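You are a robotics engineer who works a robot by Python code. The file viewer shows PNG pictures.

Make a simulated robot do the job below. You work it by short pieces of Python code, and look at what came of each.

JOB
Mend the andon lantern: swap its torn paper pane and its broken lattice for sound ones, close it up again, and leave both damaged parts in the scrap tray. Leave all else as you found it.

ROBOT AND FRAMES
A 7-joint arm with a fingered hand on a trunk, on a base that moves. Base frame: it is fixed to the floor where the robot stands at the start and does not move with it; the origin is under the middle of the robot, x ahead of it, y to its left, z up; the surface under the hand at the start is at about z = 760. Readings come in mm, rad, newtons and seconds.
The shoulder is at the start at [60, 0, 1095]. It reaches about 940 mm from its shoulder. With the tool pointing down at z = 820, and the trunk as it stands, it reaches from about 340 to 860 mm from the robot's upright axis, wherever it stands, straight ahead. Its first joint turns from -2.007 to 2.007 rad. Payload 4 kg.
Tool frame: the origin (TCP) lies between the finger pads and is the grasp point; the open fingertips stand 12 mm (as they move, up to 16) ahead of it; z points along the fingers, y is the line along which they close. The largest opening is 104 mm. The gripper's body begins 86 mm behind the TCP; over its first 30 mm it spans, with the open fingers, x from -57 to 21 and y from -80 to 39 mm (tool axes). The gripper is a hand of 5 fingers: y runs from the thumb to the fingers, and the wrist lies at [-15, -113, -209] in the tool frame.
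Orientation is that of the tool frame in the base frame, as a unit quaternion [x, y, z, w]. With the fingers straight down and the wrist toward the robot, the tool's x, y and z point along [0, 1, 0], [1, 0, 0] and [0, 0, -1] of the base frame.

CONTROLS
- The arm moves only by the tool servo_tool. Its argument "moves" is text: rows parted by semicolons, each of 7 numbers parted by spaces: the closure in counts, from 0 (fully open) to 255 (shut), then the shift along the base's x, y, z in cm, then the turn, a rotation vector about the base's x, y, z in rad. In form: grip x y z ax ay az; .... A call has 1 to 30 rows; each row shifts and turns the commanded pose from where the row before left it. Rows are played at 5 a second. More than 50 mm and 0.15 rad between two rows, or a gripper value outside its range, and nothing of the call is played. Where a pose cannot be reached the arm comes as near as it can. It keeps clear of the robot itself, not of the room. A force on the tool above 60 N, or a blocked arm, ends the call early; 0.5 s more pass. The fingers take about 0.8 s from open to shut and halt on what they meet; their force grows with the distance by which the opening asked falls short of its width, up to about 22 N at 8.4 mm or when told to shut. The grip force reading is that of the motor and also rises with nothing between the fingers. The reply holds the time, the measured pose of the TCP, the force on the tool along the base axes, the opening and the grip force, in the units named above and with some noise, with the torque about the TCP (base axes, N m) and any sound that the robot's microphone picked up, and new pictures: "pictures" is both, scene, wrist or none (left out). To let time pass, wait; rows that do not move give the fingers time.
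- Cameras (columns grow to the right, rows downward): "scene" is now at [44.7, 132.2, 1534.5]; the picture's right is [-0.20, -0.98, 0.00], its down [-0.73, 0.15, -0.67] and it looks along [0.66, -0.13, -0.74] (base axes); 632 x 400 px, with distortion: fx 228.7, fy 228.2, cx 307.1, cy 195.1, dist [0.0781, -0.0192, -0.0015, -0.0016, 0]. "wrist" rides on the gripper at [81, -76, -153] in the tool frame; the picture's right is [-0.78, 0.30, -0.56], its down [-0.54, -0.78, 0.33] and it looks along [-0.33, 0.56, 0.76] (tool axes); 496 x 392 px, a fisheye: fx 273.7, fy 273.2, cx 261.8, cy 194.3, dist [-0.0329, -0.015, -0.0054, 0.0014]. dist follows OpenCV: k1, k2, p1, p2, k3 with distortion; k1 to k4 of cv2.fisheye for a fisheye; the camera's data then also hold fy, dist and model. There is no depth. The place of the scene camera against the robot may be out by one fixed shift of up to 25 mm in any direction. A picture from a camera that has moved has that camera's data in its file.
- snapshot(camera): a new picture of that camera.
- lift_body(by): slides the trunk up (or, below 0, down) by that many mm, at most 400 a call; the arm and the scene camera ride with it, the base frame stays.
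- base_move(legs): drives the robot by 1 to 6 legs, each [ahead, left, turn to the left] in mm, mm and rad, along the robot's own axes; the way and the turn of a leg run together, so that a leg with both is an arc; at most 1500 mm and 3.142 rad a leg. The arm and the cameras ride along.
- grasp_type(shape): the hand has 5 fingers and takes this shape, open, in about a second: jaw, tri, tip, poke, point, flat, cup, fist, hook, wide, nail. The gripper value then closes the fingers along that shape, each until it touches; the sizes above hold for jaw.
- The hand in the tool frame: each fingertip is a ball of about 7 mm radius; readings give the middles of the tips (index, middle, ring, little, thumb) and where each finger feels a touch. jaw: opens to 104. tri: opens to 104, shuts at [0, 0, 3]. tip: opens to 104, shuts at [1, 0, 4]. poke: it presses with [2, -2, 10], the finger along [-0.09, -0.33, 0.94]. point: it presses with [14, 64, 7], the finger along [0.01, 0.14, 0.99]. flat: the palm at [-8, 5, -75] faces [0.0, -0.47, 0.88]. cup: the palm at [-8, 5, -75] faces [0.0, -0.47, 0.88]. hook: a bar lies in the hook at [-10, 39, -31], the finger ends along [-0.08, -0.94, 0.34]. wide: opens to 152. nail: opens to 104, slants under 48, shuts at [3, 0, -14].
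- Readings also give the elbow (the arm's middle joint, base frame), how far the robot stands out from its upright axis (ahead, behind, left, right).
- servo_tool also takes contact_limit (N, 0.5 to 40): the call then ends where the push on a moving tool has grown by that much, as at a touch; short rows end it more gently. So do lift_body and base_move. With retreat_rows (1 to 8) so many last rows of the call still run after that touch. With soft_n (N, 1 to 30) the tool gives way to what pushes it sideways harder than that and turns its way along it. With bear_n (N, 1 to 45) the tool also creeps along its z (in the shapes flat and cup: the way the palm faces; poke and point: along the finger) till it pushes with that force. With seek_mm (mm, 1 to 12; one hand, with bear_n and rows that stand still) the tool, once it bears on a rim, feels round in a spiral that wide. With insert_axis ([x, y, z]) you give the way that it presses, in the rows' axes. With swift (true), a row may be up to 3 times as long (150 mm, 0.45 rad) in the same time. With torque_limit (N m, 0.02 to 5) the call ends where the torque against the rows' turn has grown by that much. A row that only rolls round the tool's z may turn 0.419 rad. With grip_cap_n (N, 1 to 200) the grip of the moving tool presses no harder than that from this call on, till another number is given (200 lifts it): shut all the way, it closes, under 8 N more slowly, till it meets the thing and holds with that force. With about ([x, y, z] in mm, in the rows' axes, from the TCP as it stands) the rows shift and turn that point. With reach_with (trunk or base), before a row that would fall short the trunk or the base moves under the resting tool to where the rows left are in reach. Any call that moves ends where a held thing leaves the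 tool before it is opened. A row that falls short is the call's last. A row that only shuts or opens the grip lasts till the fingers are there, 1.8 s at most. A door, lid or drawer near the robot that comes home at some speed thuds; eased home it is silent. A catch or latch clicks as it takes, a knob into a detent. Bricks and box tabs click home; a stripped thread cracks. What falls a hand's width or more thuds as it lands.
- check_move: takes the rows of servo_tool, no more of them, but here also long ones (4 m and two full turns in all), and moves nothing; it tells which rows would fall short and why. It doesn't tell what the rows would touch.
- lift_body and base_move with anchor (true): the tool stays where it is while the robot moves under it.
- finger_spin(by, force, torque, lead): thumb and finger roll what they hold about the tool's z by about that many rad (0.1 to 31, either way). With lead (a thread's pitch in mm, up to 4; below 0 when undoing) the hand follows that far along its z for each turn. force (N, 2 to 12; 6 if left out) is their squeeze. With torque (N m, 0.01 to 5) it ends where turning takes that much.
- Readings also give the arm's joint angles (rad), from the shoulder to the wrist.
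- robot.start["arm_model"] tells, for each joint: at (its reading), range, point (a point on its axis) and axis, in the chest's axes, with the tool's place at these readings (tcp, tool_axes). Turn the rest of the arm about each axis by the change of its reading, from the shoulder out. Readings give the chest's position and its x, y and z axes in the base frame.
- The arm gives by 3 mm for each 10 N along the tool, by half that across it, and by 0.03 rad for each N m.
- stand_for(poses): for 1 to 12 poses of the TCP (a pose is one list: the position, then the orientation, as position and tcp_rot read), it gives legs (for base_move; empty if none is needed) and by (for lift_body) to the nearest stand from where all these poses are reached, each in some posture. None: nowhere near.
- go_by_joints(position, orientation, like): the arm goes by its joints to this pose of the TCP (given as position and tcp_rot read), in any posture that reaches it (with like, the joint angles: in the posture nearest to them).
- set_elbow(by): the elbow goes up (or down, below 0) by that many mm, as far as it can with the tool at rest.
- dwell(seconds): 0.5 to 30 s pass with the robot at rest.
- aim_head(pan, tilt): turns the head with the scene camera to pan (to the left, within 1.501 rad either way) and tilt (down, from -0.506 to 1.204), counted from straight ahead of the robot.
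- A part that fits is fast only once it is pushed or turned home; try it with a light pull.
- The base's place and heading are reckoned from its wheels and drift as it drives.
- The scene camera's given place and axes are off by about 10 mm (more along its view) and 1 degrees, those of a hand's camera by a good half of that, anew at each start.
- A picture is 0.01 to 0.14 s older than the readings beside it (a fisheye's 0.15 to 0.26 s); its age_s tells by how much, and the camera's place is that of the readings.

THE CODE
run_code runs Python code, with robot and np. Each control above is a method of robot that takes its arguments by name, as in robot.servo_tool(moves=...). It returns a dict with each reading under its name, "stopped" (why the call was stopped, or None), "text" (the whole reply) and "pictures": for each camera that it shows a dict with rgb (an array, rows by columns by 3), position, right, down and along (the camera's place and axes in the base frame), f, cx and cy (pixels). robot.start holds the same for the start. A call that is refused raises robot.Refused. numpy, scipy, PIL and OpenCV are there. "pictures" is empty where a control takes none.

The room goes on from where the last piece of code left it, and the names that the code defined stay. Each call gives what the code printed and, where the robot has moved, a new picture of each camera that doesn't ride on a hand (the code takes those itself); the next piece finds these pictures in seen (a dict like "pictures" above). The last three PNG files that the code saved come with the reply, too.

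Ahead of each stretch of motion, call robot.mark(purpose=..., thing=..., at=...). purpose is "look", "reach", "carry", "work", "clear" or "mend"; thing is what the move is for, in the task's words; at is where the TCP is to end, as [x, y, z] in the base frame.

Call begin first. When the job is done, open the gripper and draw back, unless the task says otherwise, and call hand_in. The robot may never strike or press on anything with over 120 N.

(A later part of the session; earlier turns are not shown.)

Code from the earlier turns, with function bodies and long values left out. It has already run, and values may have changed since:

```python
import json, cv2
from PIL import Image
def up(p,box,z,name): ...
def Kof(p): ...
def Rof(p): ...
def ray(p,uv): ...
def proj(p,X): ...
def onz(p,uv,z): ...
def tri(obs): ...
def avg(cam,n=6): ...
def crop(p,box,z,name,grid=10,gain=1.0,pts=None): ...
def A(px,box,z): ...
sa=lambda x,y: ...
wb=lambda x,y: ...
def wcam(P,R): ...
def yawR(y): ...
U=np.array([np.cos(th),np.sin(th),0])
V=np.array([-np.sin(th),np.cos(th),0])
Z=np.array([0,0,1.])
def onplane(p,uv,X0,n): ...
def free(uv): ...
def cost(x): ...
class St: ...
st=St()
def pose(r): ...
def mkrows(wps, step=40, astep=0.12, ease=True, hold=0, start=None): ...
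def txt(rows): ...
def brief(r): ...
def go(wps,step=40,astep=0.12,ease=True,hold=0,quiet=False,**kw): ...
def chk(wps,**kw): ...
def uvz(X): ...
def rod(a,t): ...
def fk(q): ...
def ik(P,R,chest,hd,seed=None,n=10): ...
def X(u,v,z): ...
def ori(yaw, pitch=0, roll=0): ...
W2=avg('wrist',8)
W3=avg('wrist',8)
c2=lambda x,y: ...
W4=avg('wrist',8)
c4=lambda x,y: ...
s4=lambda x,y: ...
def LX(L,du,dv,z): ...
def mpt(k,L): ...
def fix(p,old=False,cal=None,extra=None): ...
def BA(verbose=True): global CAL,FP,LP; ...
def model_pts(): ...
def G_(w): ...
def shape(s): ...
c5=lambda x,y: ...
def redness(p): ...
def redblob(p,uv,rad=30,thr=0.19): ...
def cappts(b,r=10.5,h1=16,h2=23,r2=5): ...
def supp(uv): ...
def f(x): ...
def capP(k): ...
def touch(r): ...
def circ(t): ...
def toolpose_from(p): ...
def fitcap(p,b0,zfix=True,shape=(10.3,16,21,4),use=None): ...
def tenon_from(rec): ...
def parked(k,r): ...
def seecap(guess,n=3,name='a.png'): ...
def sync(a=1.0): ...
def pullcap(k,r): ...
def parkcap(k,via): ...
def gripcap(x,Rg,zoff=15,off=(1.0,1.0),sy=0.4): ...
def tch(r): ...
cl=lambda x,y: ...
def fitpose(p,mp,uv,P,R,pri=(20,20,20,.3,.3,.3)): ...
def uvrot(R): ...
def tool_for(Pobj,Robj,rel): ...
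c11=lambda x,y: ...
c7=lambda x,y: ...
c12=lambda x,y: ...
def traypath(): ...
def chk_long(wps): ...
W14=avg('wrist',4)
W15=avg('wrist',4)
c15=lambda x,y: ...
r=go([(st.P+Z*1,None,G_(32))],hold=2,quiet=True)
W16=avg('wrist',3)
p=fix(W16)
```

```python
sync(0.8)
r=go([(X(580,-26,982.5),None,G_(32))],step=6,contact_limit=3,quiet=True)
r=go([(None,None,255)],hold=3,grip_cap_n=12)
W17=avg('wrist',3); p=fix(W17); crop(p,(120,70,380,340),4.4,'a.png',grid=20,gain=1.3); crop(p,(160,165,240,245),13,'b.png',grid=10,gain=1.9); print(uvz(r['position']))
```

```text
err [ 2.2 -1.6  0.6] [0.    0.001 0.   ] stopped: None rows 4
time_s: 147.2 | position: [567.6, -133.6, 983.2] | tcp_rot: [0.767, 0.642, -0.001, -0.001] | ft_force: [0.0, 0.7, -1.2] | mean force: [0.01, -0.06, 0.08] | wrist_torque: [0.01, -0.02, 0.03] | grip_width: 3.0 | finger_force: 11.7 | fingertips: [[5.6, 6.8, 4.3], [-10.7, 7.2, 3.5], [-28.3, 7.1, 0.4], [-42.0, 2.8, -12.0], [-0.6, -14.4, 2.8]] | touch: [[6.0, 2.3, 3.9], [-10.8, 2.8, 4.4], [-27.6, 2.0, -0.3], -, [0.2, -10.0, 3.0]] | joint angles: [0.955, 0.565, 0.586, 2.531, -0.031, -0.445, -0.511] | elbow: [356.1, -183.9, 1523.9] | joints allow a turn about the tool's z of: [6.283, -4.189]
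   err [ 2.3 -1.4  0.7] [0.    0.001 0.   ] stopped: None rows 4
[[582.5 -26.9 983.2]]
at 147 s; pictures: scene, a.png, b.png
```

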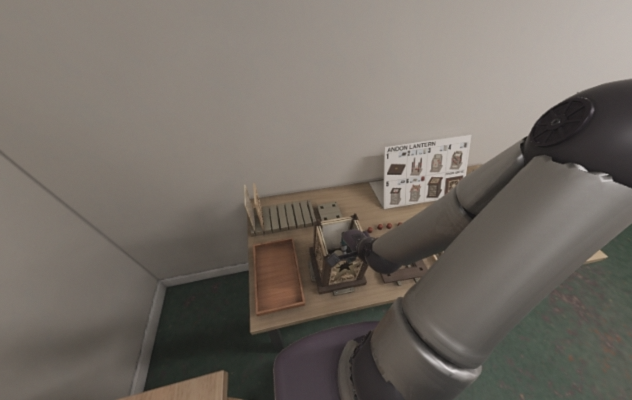

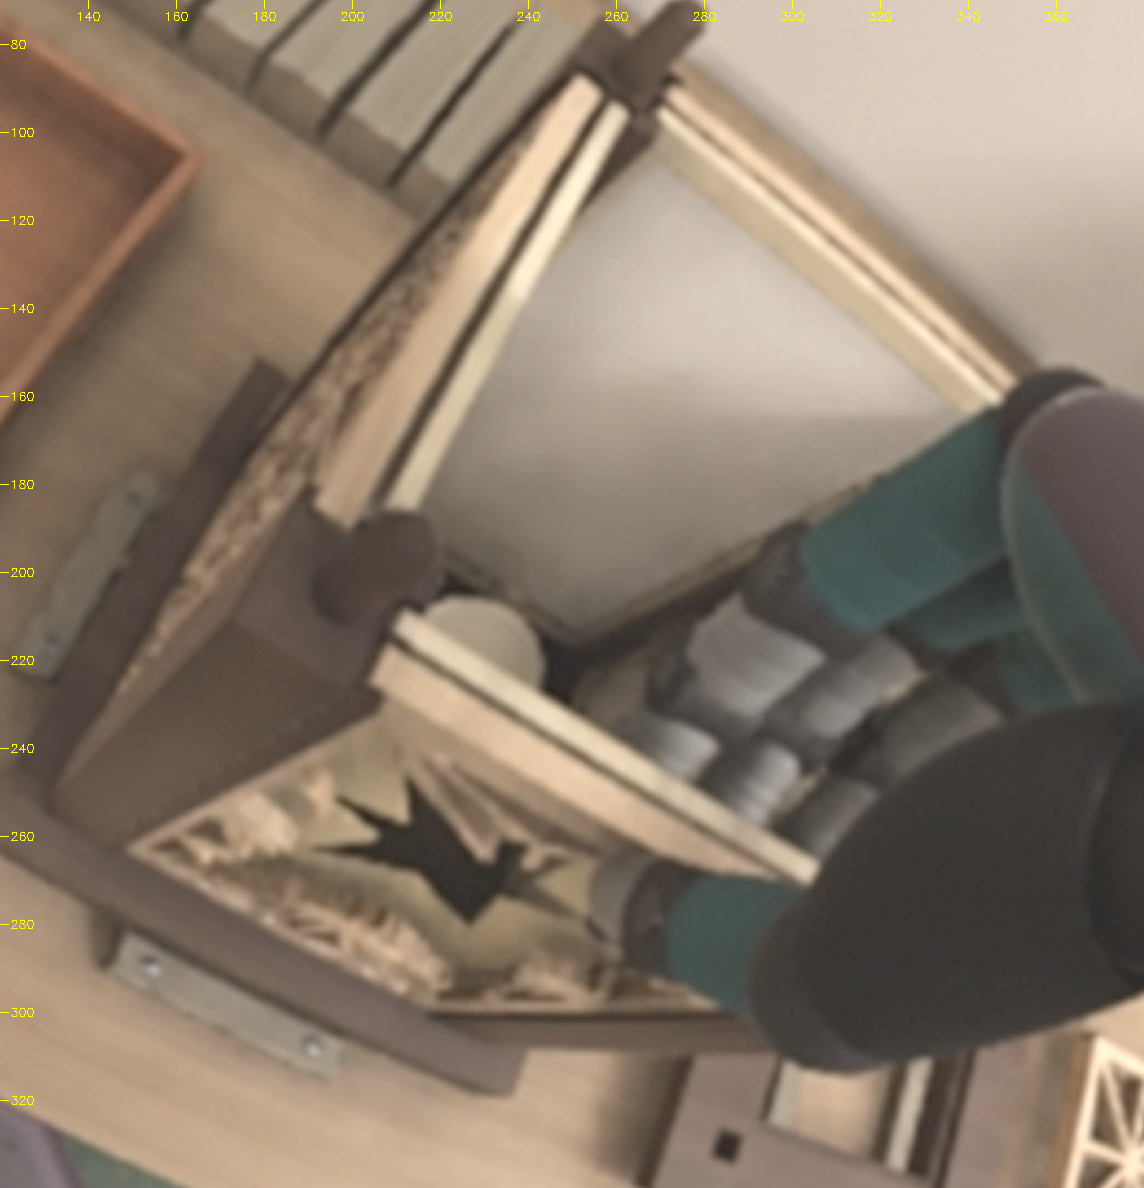

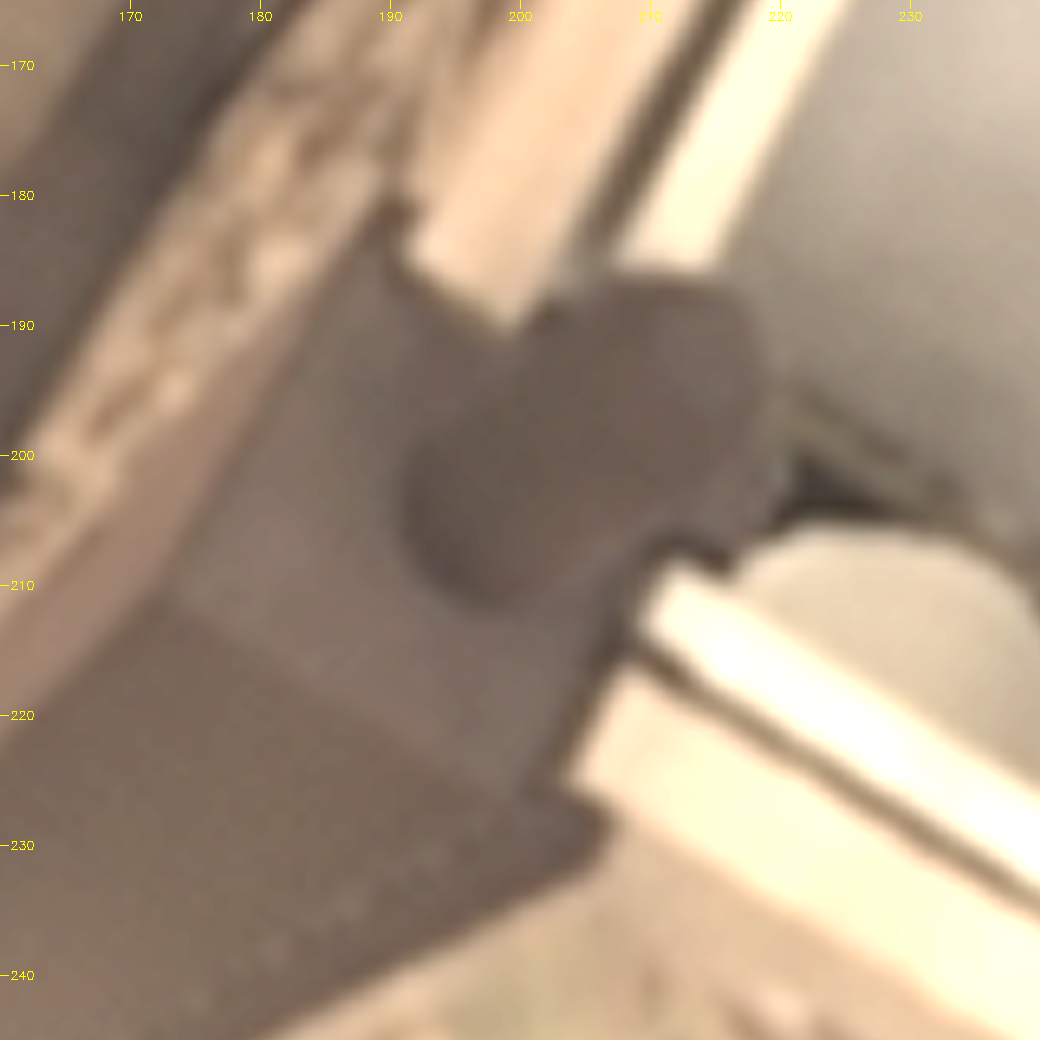

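```python
robot.mark(purpose='work',thing='broken lattice and torn pane: draw out of the grooves',at=list((st.P+Z*230).round()))
r=go([(st.P+Z*4-U*1,None,255)],step=2,contact_limit=8,hold=2)
W18=avg('wrist',3); p=fix(W18); crop(p,(120,70,380,340),4.4,'a.png',grid=20,gain=1.3); crop(p,(160,165,240,245),13,'b.png',grid=10,gain=1.9); print(uvz(r['position']))
```

```text
time_s: 148.6 | position: [564.7, -132.6, 985.5] | tcp_rot: [0.767, 0.642, -0.001, -0.001] | ft_force: [0.4, -0.1, -1.2] | mean force: [0.04, -0.24, -2.22] | wrist_torque: [-0.01, 0.0, 0.02] | grip_width: 3.3 | finger_force: 11.5 | fingertips: [[5.6, 6.8, 4.3], [-10.7, 7.2, 3.5], [-28.3, 7.1, 0.4], [-42.0, 2.8, -12.0], [-0.6, -14.4, 2.8]] | touch: [[6.2, 3.2, 3.7], [-11.2, 1.6, 4.5], [-27.5, 2.0, 0.0], -, [-0.3, -10.0, 2.3]] | joint angles: [0.965, 0.552, 0.595, 2.538, -0.037, -0.436, -0.504] | elbow: [352.8, -182.8, 1527.3] | joints allow a turn about the tool's z of: [6.283, -4.189]
   err [ 0.4 -0.5 -1. ] [0.    0.001 0.   ] stopped: None rows 6
[[579.5 -26.5 985.5]]
at 149 s; pictures: scene, a.png, b.png
```

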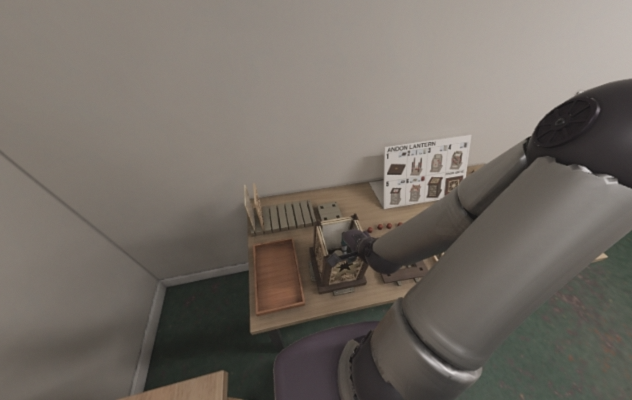

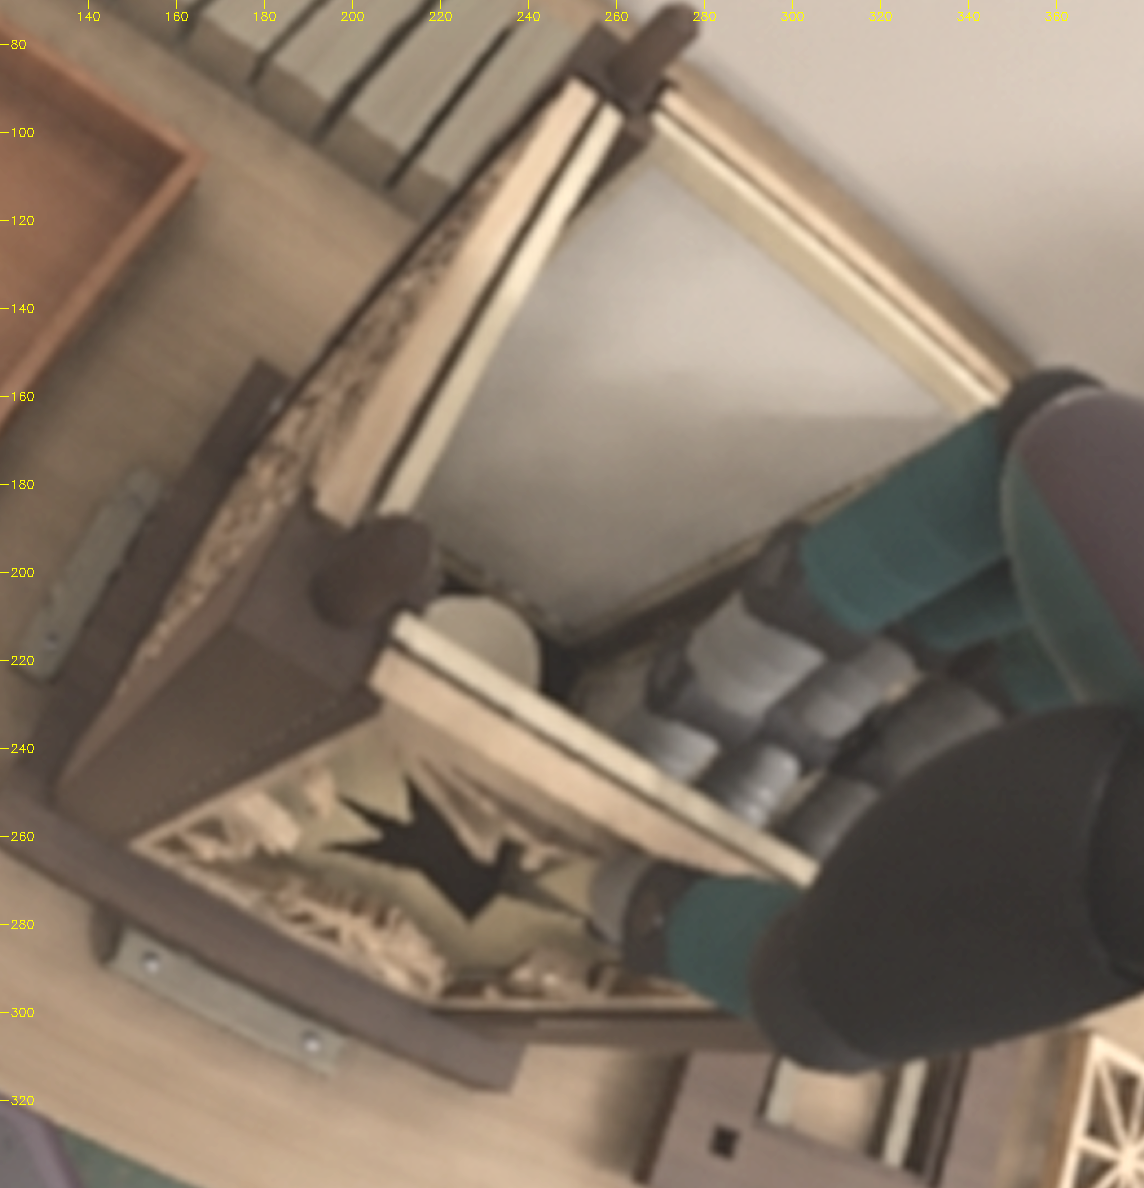

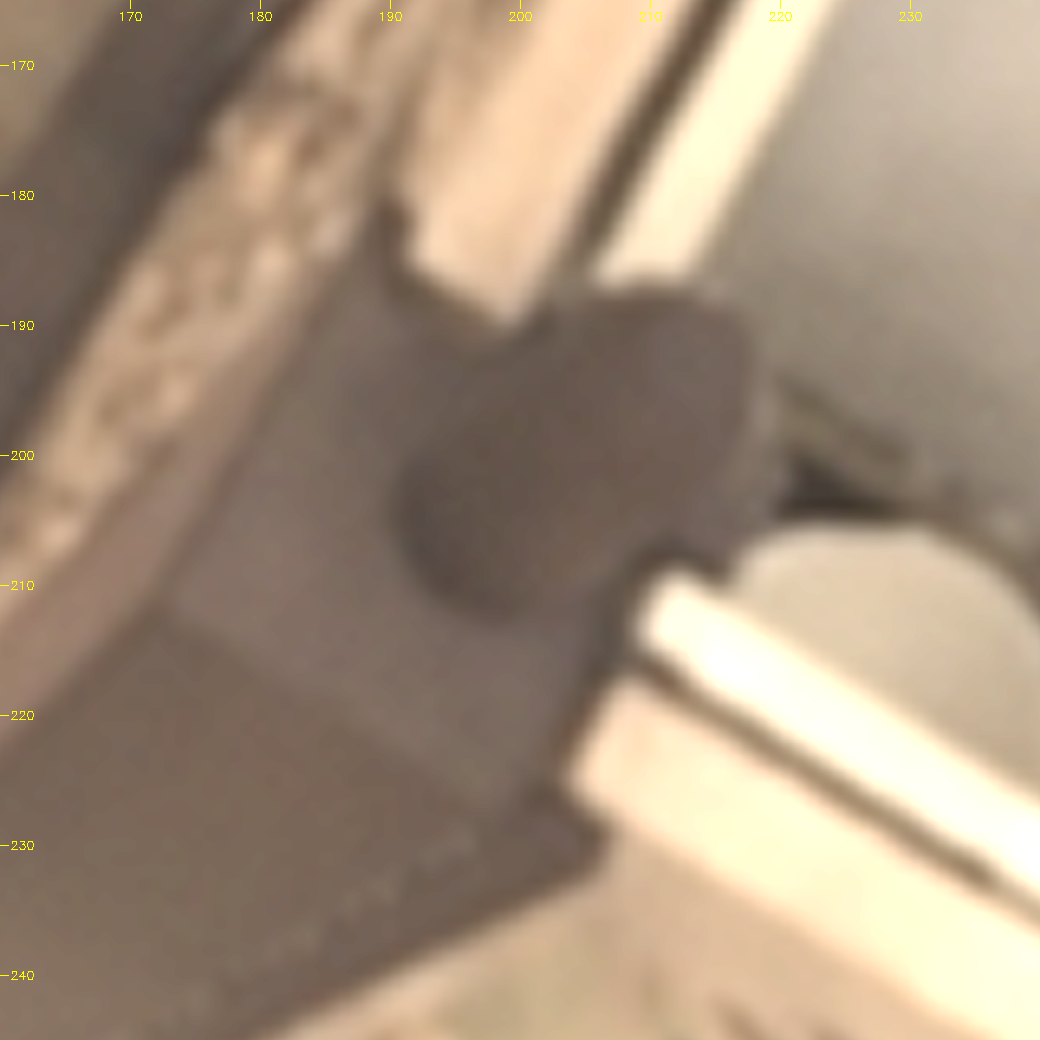

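```python
r=go([(st.P+Z*6+U*0.7,None,255)],step=2,contact_limit=6,hold=2)
W19=avg('wrist',3); p=fix(W19); crop(p,(120,70,380,340),4.4,'a.png',grid=20,gain=1.3); crop(p,(160,165,240,245),13,'b.png',grid=10,gain=1.9); print(uvz(r['position']))
```

```text
time_s: 150.2 | position: [565.3, -131.7, 992.0] | tcp_rot: [0.767, 0.642, -0.001, -0.001] | ft_force: [0.5, -0.4, -3.3] | mean force: [0.2, -0.34, -1.73] | wrist_torque: [-0.03, -0.01, 0.07] | grip_width: 2.8 | finger_force: 12.0 | fingertips: [[5.6, 6.8, 4.3], [-10.7, 7.2, 3.5], [-28.3, 7.1, 0.4], [-42.0, 2.8, -12.0], [-0.6, -14.4, 2.8]] | touch: [[5.8, 1.7, 4.2], [-11.8, 3.1, 3.7], [-27.7, 2.1, 0.7], -, [0.5, -10.2, 2.2]] | joint angles: [0.977, 0.52, 0.613, 2.541, -0.038, -0.414, -0.489] | elbow: [345.2, -173.8, 1530.9] | joints allow a turn about the tool's z of: [6.283, -4.189]
   err [ 0.3  0.5 -0.5] [0.    0.001 0.   ] stopped: None rows 7
[[579.9 -25.5 992. ]]
at 150 s; pictures: scene, a.png, b.png
```

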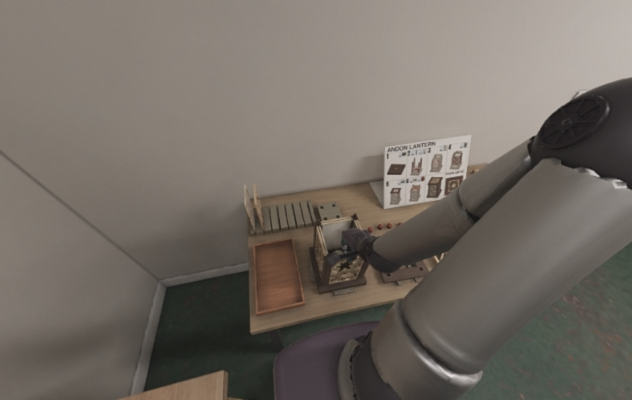

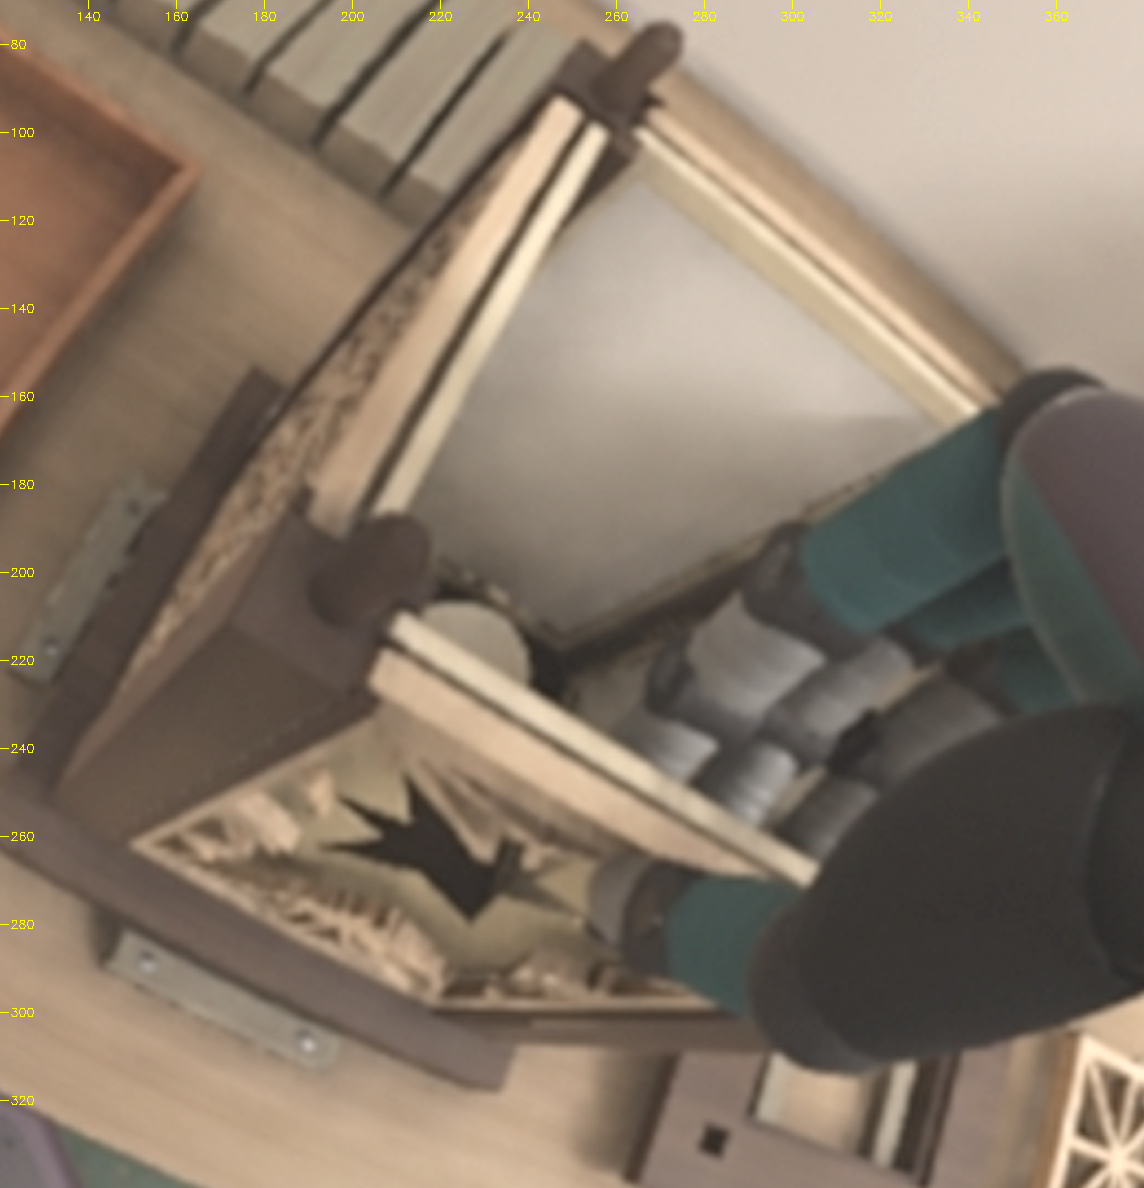

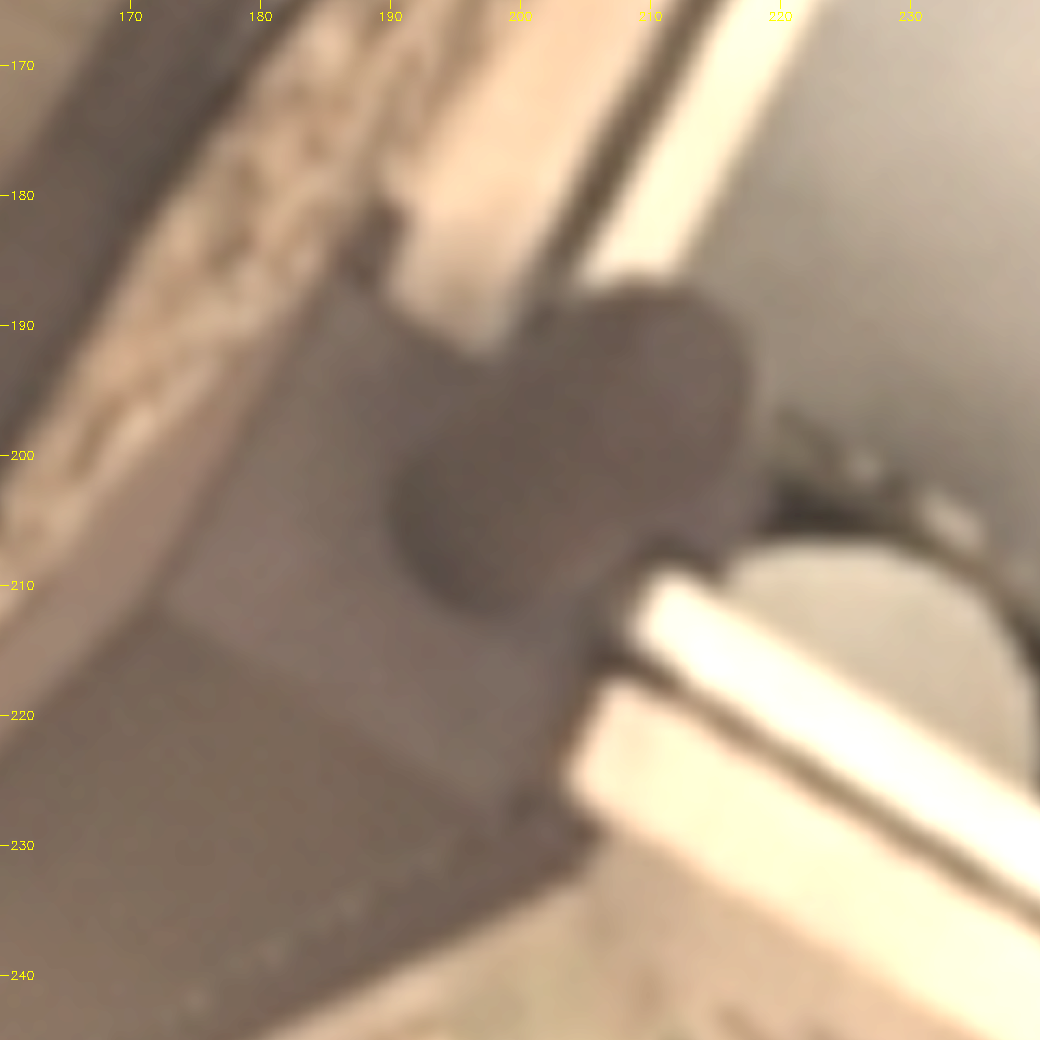

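```python
robot.mark(purpose='mend',thing='front posts, back down into the base',at=list((st.P-Z*9).round()))
r=go([(st.P-Z*12,None,255)],step=2.5,contact_limit=4.5)
W20=avg('wrist',3); p=fix(W20); crop(p,(120,70,380,340),4.4,'a.png',grid=20,gain=1.3); crop(p,(160,165,240,245),13,'b.png',grid=10,gain=1.9); print(uvz(r['position']))
```

```text
time_s: 152.2 | position: [565.1, -133.8, 982.9] | tcp_rot: [0.767, 0.642, -0.001, -0.001] | ft_force: [0.5, -0.1, 2.4] | wrist_torque: [-0.04, -0.03, 0.06] | grip_width: 3.2 | finger_force: 11.9 | fingertips: [[5.4, 6.2, 4.7], [-11.0, 6.0, 3.7], [-26.8, 6.6, -0.5], [-42.0, 2.8, -12.0], [-0.6, -14.4, 2.8]] | touch: [[6.4, 1.6, 4.6], [-10.9, 1.5, 3.7], [-27.4, 2.1, -0.1], -, [-0.1, -9.6, 2.8]] | joint angles: [0.955, 0.564, 0.583, 2.538, -0.037, -0.45, -0.508] | elbow: [354.7, -186.3, 1524.8] | joints allow a turn about the tool's z of: [6.283, -4.189] | stopped in row 6: the force on the tool changed by as much as was asked; the commanded pose now lies on the row's line, as far along as the tool got
   err [ 0.1 -1.6  2.4] [0.    0.001 0.   ] stopped: stopped in row 6: the force on the tool changed by as much as was asked; the commanded pose now lies on the row's line, as far along as the tool got rows 6
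[[580.1 -27.6 982.9]]
at 152 s; pictures: scene, a.png, b.png
```

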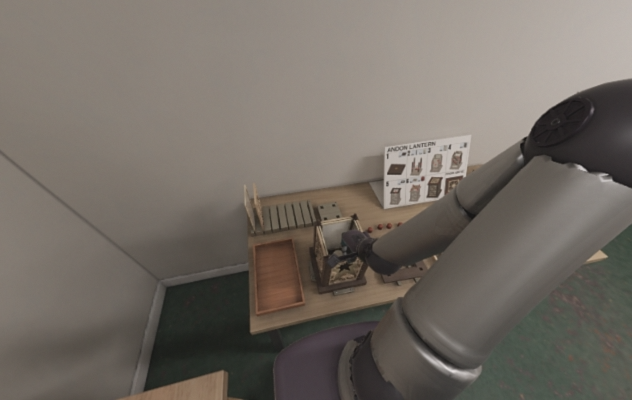

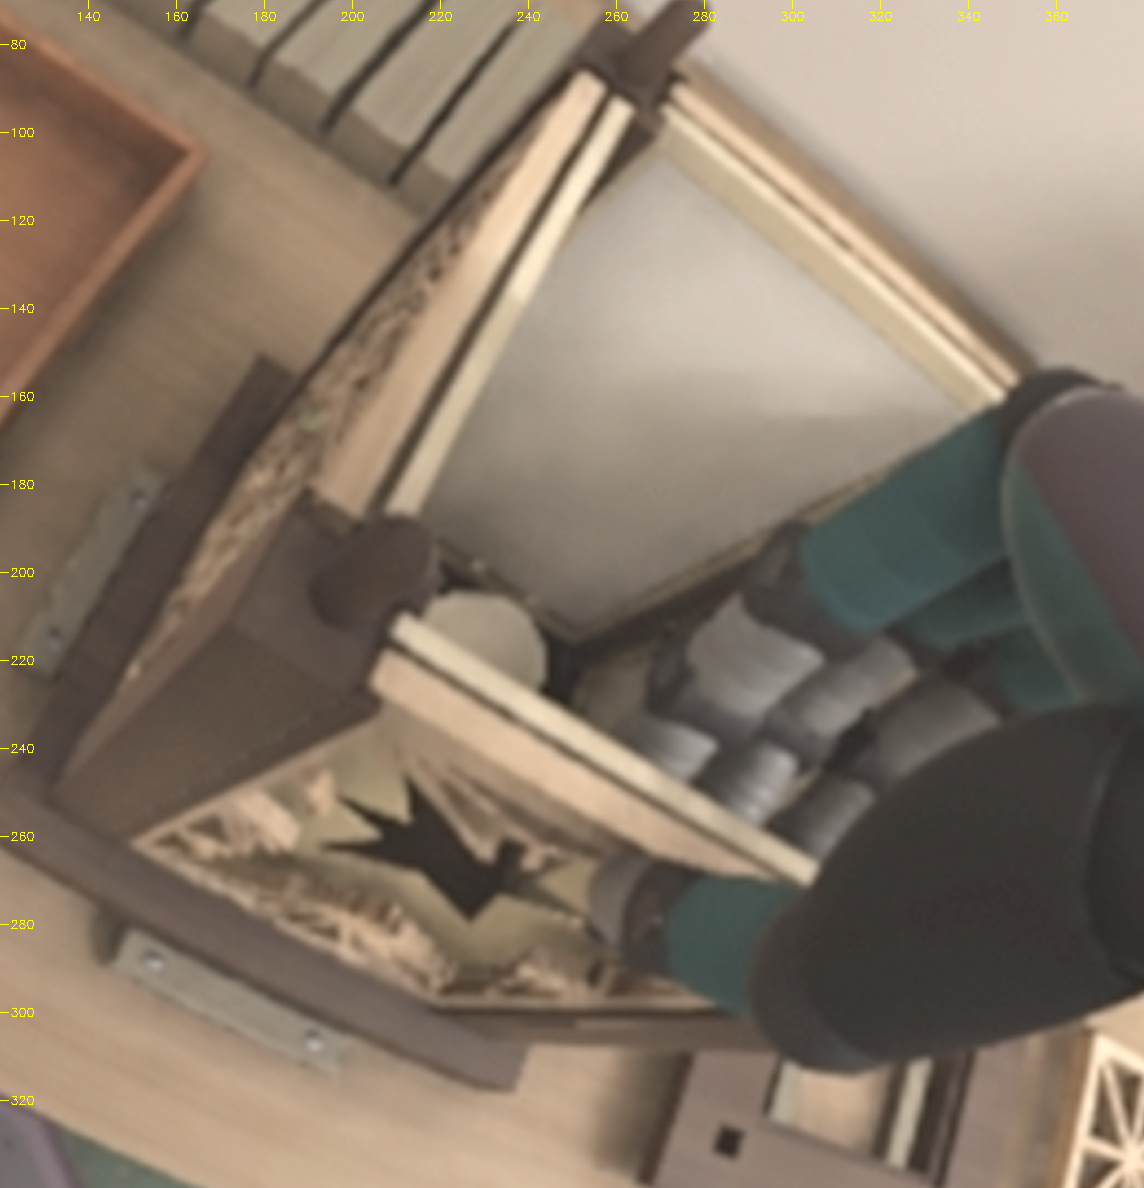

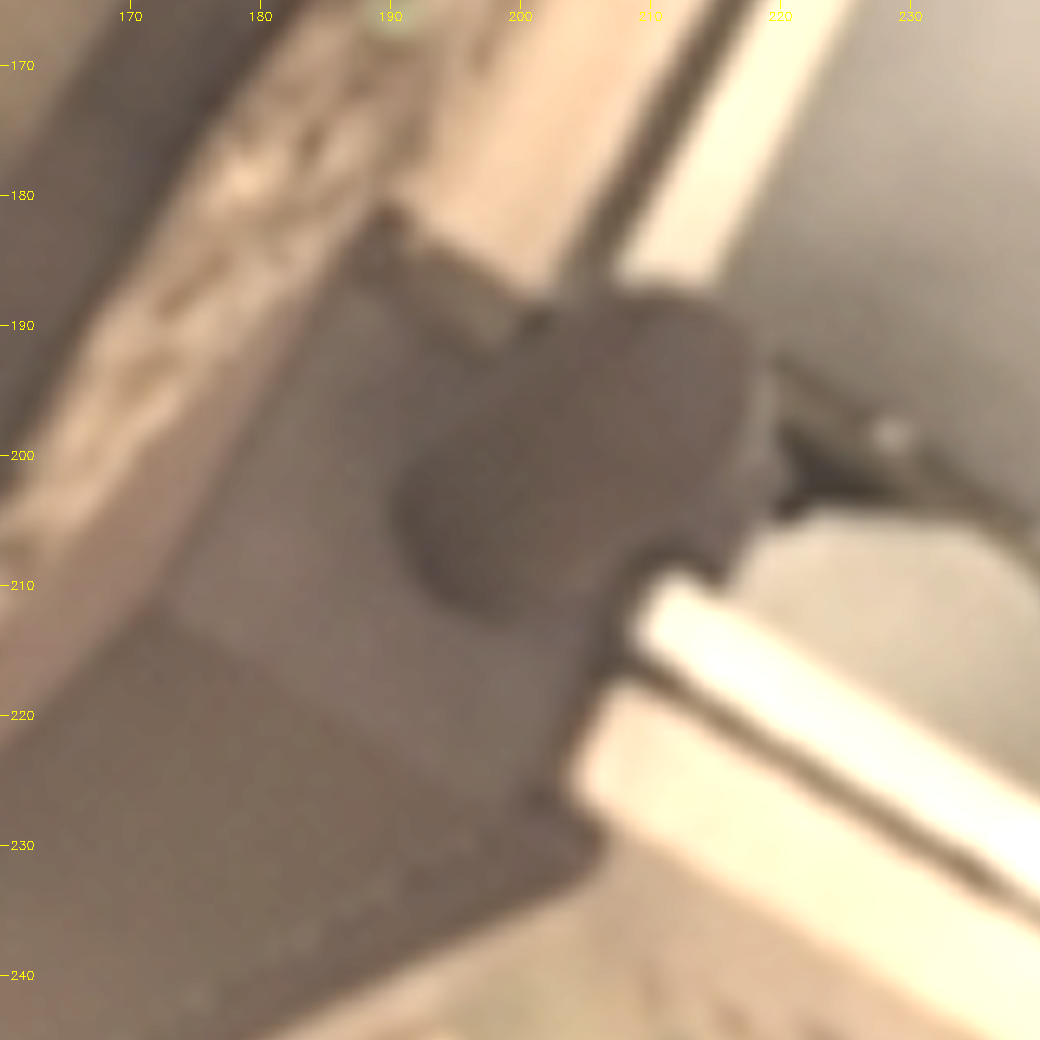

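```python
robot.mark(purpose='work',thing='broken lattice: thumb it up its grooves',at=list((st.P+Z*18+U*8).round()))
r=go([(st.P-U*1.5,None,G_(14))],hold=2,quiet=True); print(r['fingertips'],r.get('touch'),r['mean force'])
r=go([(st.P-Z*8,None,G_(14))],step=4,contact_limit=3,quiet=True); print(uvz(r['position']),r['fingertips'],r.get('touch'),r['ft_force'])
r=go([(st.P+U*14,None,G_(14))],step=1.5,contact_limit=1.5)
W21=avg('wrist',3); p=fix(W21); crop(p,(120,70,380,340),4.4,'a.png',grid=20,gain=1.3); print(uvz(r['position']))
```

```text
err [-0.7  0.4  0.1] [0. 0. 0.] stopped: None rows 3
[[6.4, 13.6, 3.9], [-11.2, 14.1, 3.8], [-26.8, 14.1, -0.2], [-43.0, 14.4, -12.8], [0.9, -18.3, 3.9]] None [-0.09, -0.26, 0.0]
   err [-1.1 -0.2 -0.4] [0. 0. 0.] stopped: None rows 3
[[577.5 -27.9 974.5]] [[6.4, 13.6, 3.9], [-11.2, 14.1, 3.8], [-28.7, 14.2, -0.3], [-42.4, 16.0, -13.1], [0.5, -14.3, 3.5]] None [-0.2, 0.2, -0.7]
time_s: 157.0 | position: [575.6, -134.8, 974.2] | tcp_rot: [0.767, 0.642, -0.001, -0.001] | ft_force: [-1.7, 0.6, -0.8] | wrist_torque: [0.01, -0.02, -0.02] | grip_width: 13.0 | finger_force: 0.1 | fingertips: [[6.4, 13.6, 3.9], [-11.2, 14.1, 3.8], [-28.7, 14.2, -0.3], [-42.4, 16.0, -13.1], [0.5, -14.3, 3.5]] | touch: [-, -, -, -, [0.2, -8.1, 3.6]] | joint angles: [0.909, 0.607, 0.553, 2.503, -0.016, -0.468, -0.524] | elbow: [369.9, -192.4, 1516.0] | joints allow a turn about the tool's z of: [6.283, -4.014] | stopped in row 11: the force on the tool changed by as much as was asked; the commanded pose now lies on the row's line, as far along as the tool got
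   err [-1.8  1.3 -0.7] [0. 0. 0.] stopped: stopped in row 11: the force on the tool changed by as much as was asked; the commanded pose now lies on the row's line, as far along as the tool got rows 11
[[590.6 -26.6 974.2]]
at 157 s; pictures: scene, a.png
```

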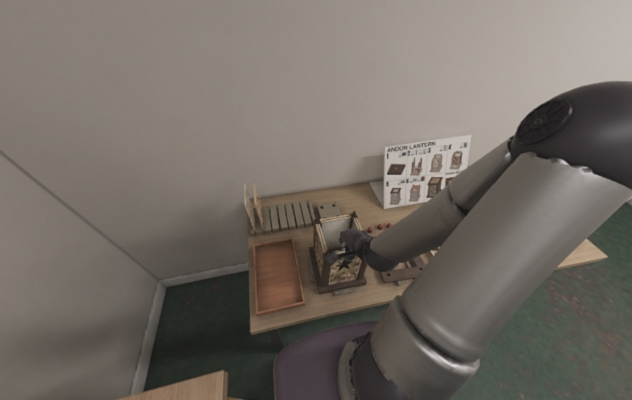

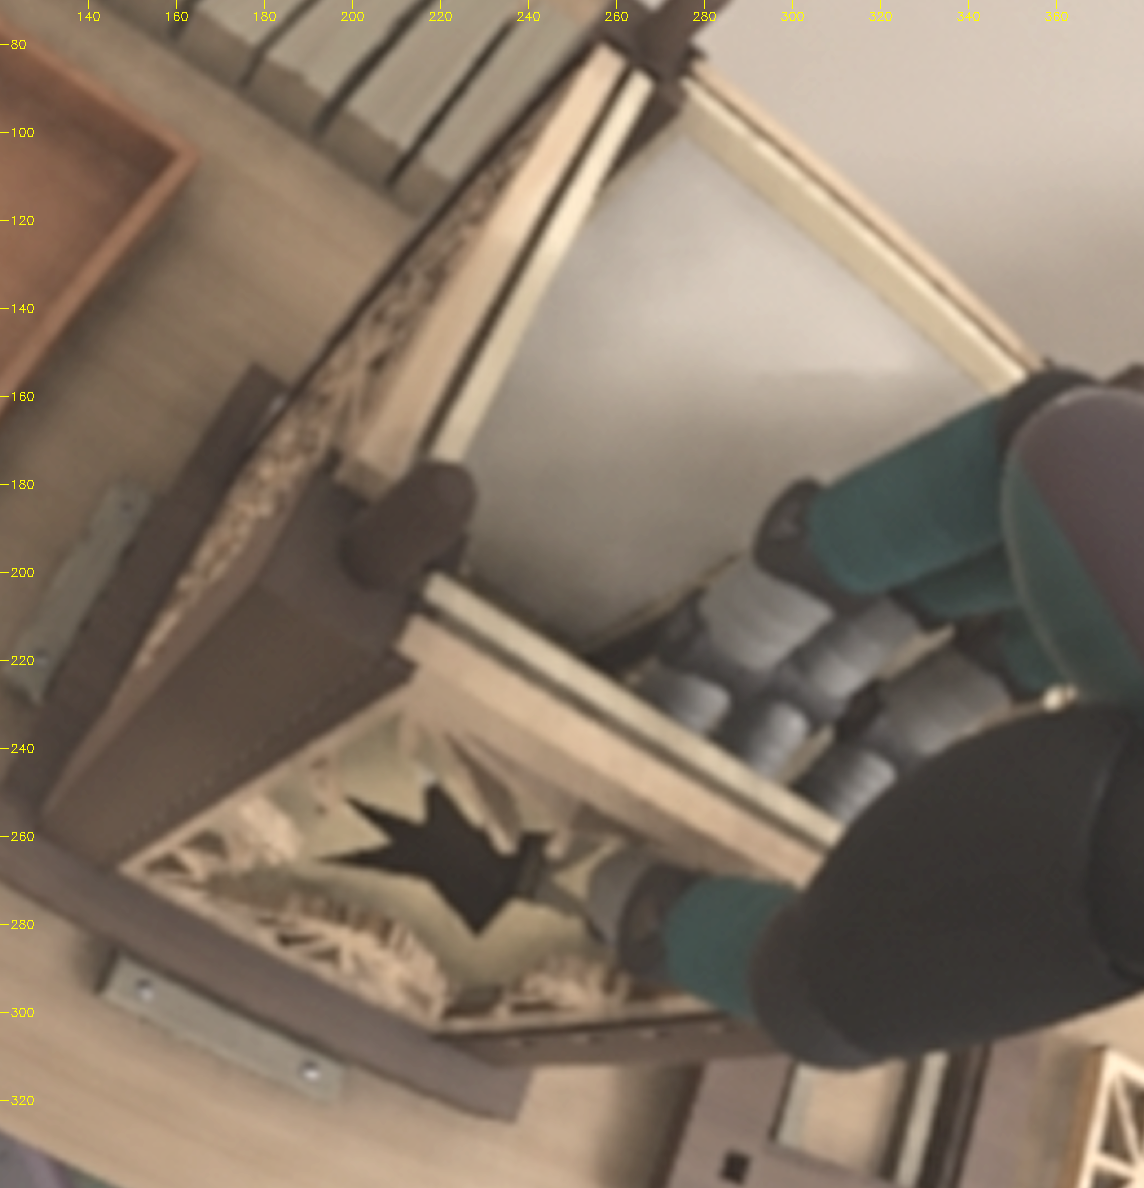

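```python
r=go([(st.P+U*2.0+Z*27,None,G_(14))],step=3,contact_limit=5,hold=1)
W22=avg('wrist',2); p=fix(W22); crop(p,(120,70,380,340),4.4,'a.png',grid=20,gain=1.3); print(uvz(r['position']))
```

```text
time_s: 159.7 | position: [577.5, -134.8, 1002.2] | tcp_rot: [0.767, 0.642, -0.001, -0.001] | ft_force: [-0.5, -0.3, 0.3] | wrist_torque: [0.02, 0.0, 0.0] | grip_width: 13.9 | finger_force: 0.0 | fingertips: [[6.4, 13.6, 3.9], [-11.2, 14.1, 3.8], [-28.7, 14.2, -0.3], [-42.4, 16.0, -13.1], [0.5, -14.3, 3.5]] | joint angles: [0.963, 0.476, 0.628, 2.508, -0.023, -0.349, -0.459] | elbow: [345.8, -162.8, 1539.3] | joints allow a turn about the tool's z of: [6.283, -4.014]
   err [-0.1  0.4  1. ] [0. 0. 0.] stopped: None rows 12
[[ 592.4  -26.3 1002.2]]
at 160 s; pictures: scene, a.png
```

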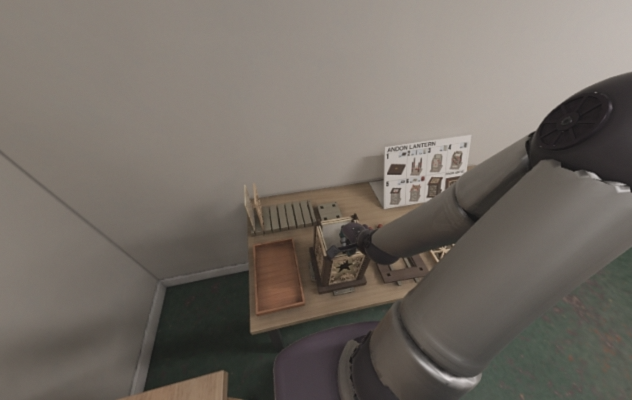

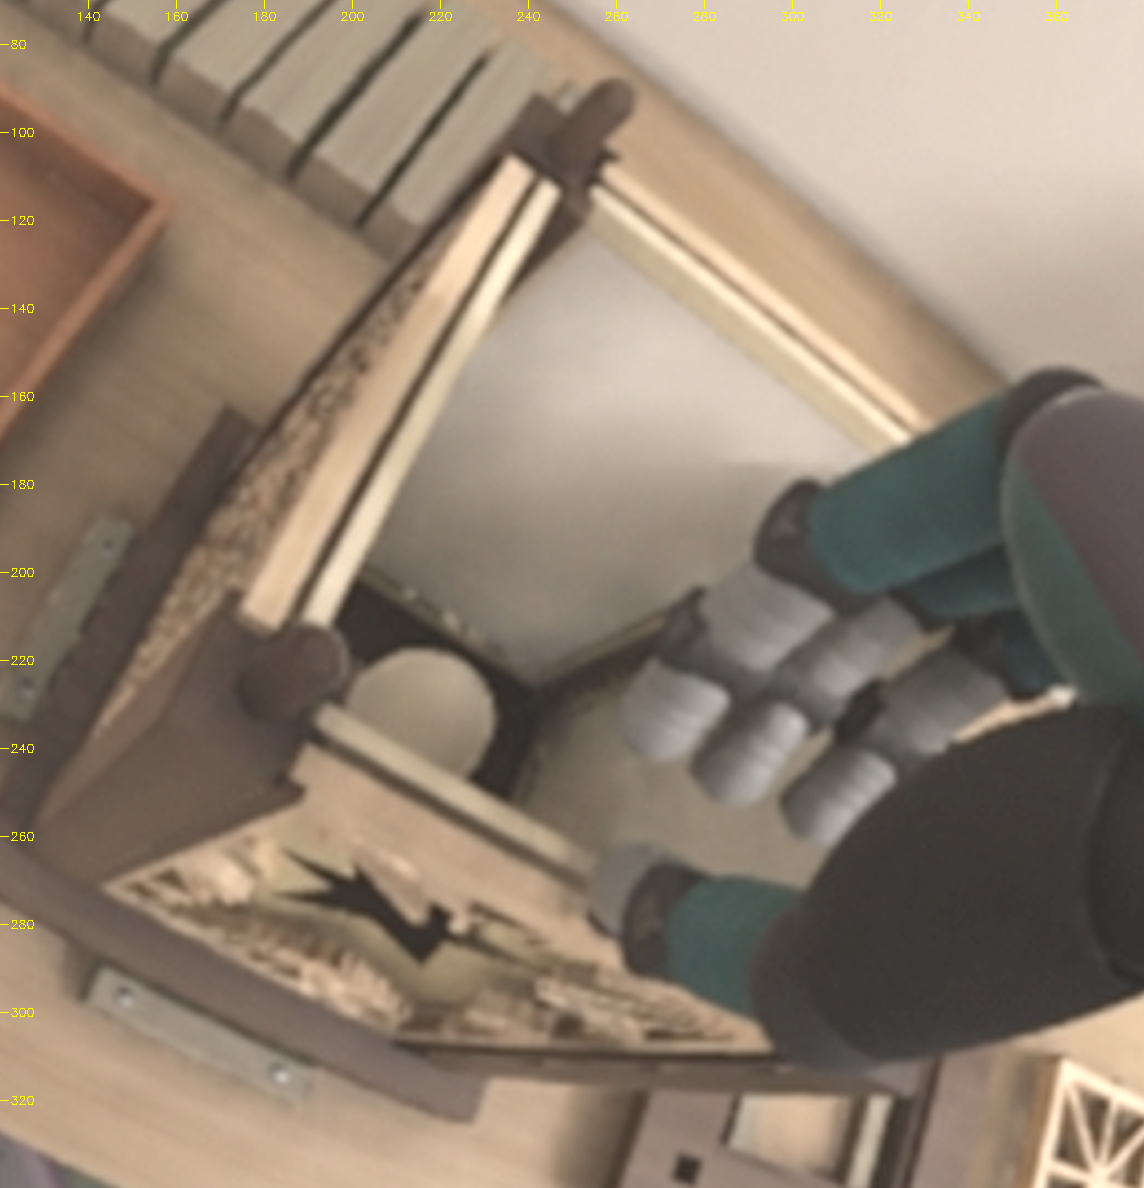

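```python
def rect(p,O,ex,ey,w,h,s=5,gain=1.4):
    xs,ys=np.meshgrid(np.arange(int(w*s))/s,np.arange(int(h*s))/s)
    uv=proj(p,(O+xs[...,None]*ex+ys[...,None]*ey).reshape(-1,3)).reshape(xs.shape+(2,)).astype(np.float32)
    im=cv2.remap(p['rgb'],uv[...,0],uv[...,1],cv2.INTER_CUBIC); im=(255*np.clip(im/255.*gain,0,1)**0.85).astype(np.uint8)
    for k in range(0,int(h),10): cv2.line(im,(0,k*s),(10,k*s),(255,255,0),1); cv2.putText(im,str(k),(12,k*s+4),0,0.4,(255,255,0),1)
    for k in range(0,int(w),10): cv2.line(im,(k*s,0),(k*s,10),(255,255,0),1); cv2.putText(im,str(k),(k*s-8,22),0,0.35,(255,255,0),1)
    return im
ims=[rect(fix(W2,True),X(570,45,1000),-V,-Z,150,225,4,1.6),rect(fix(W20),X(570,45,1000),-V,-Z,150,225,4,1.4)]
Image.fromarray(np.hstack(ims)).save('a.png')
ims=[rect(fix(W3,True),X(855,251,985),U,-Z,150,225,4,1.1),rect(fix(W4),X(855,251,985),U,-Z,150,225,4,1.1)]
Image.fromarray(np.hstack(ims)).save('b.png')
```

```text
at 160 s; pictures: a.png, b.png
```

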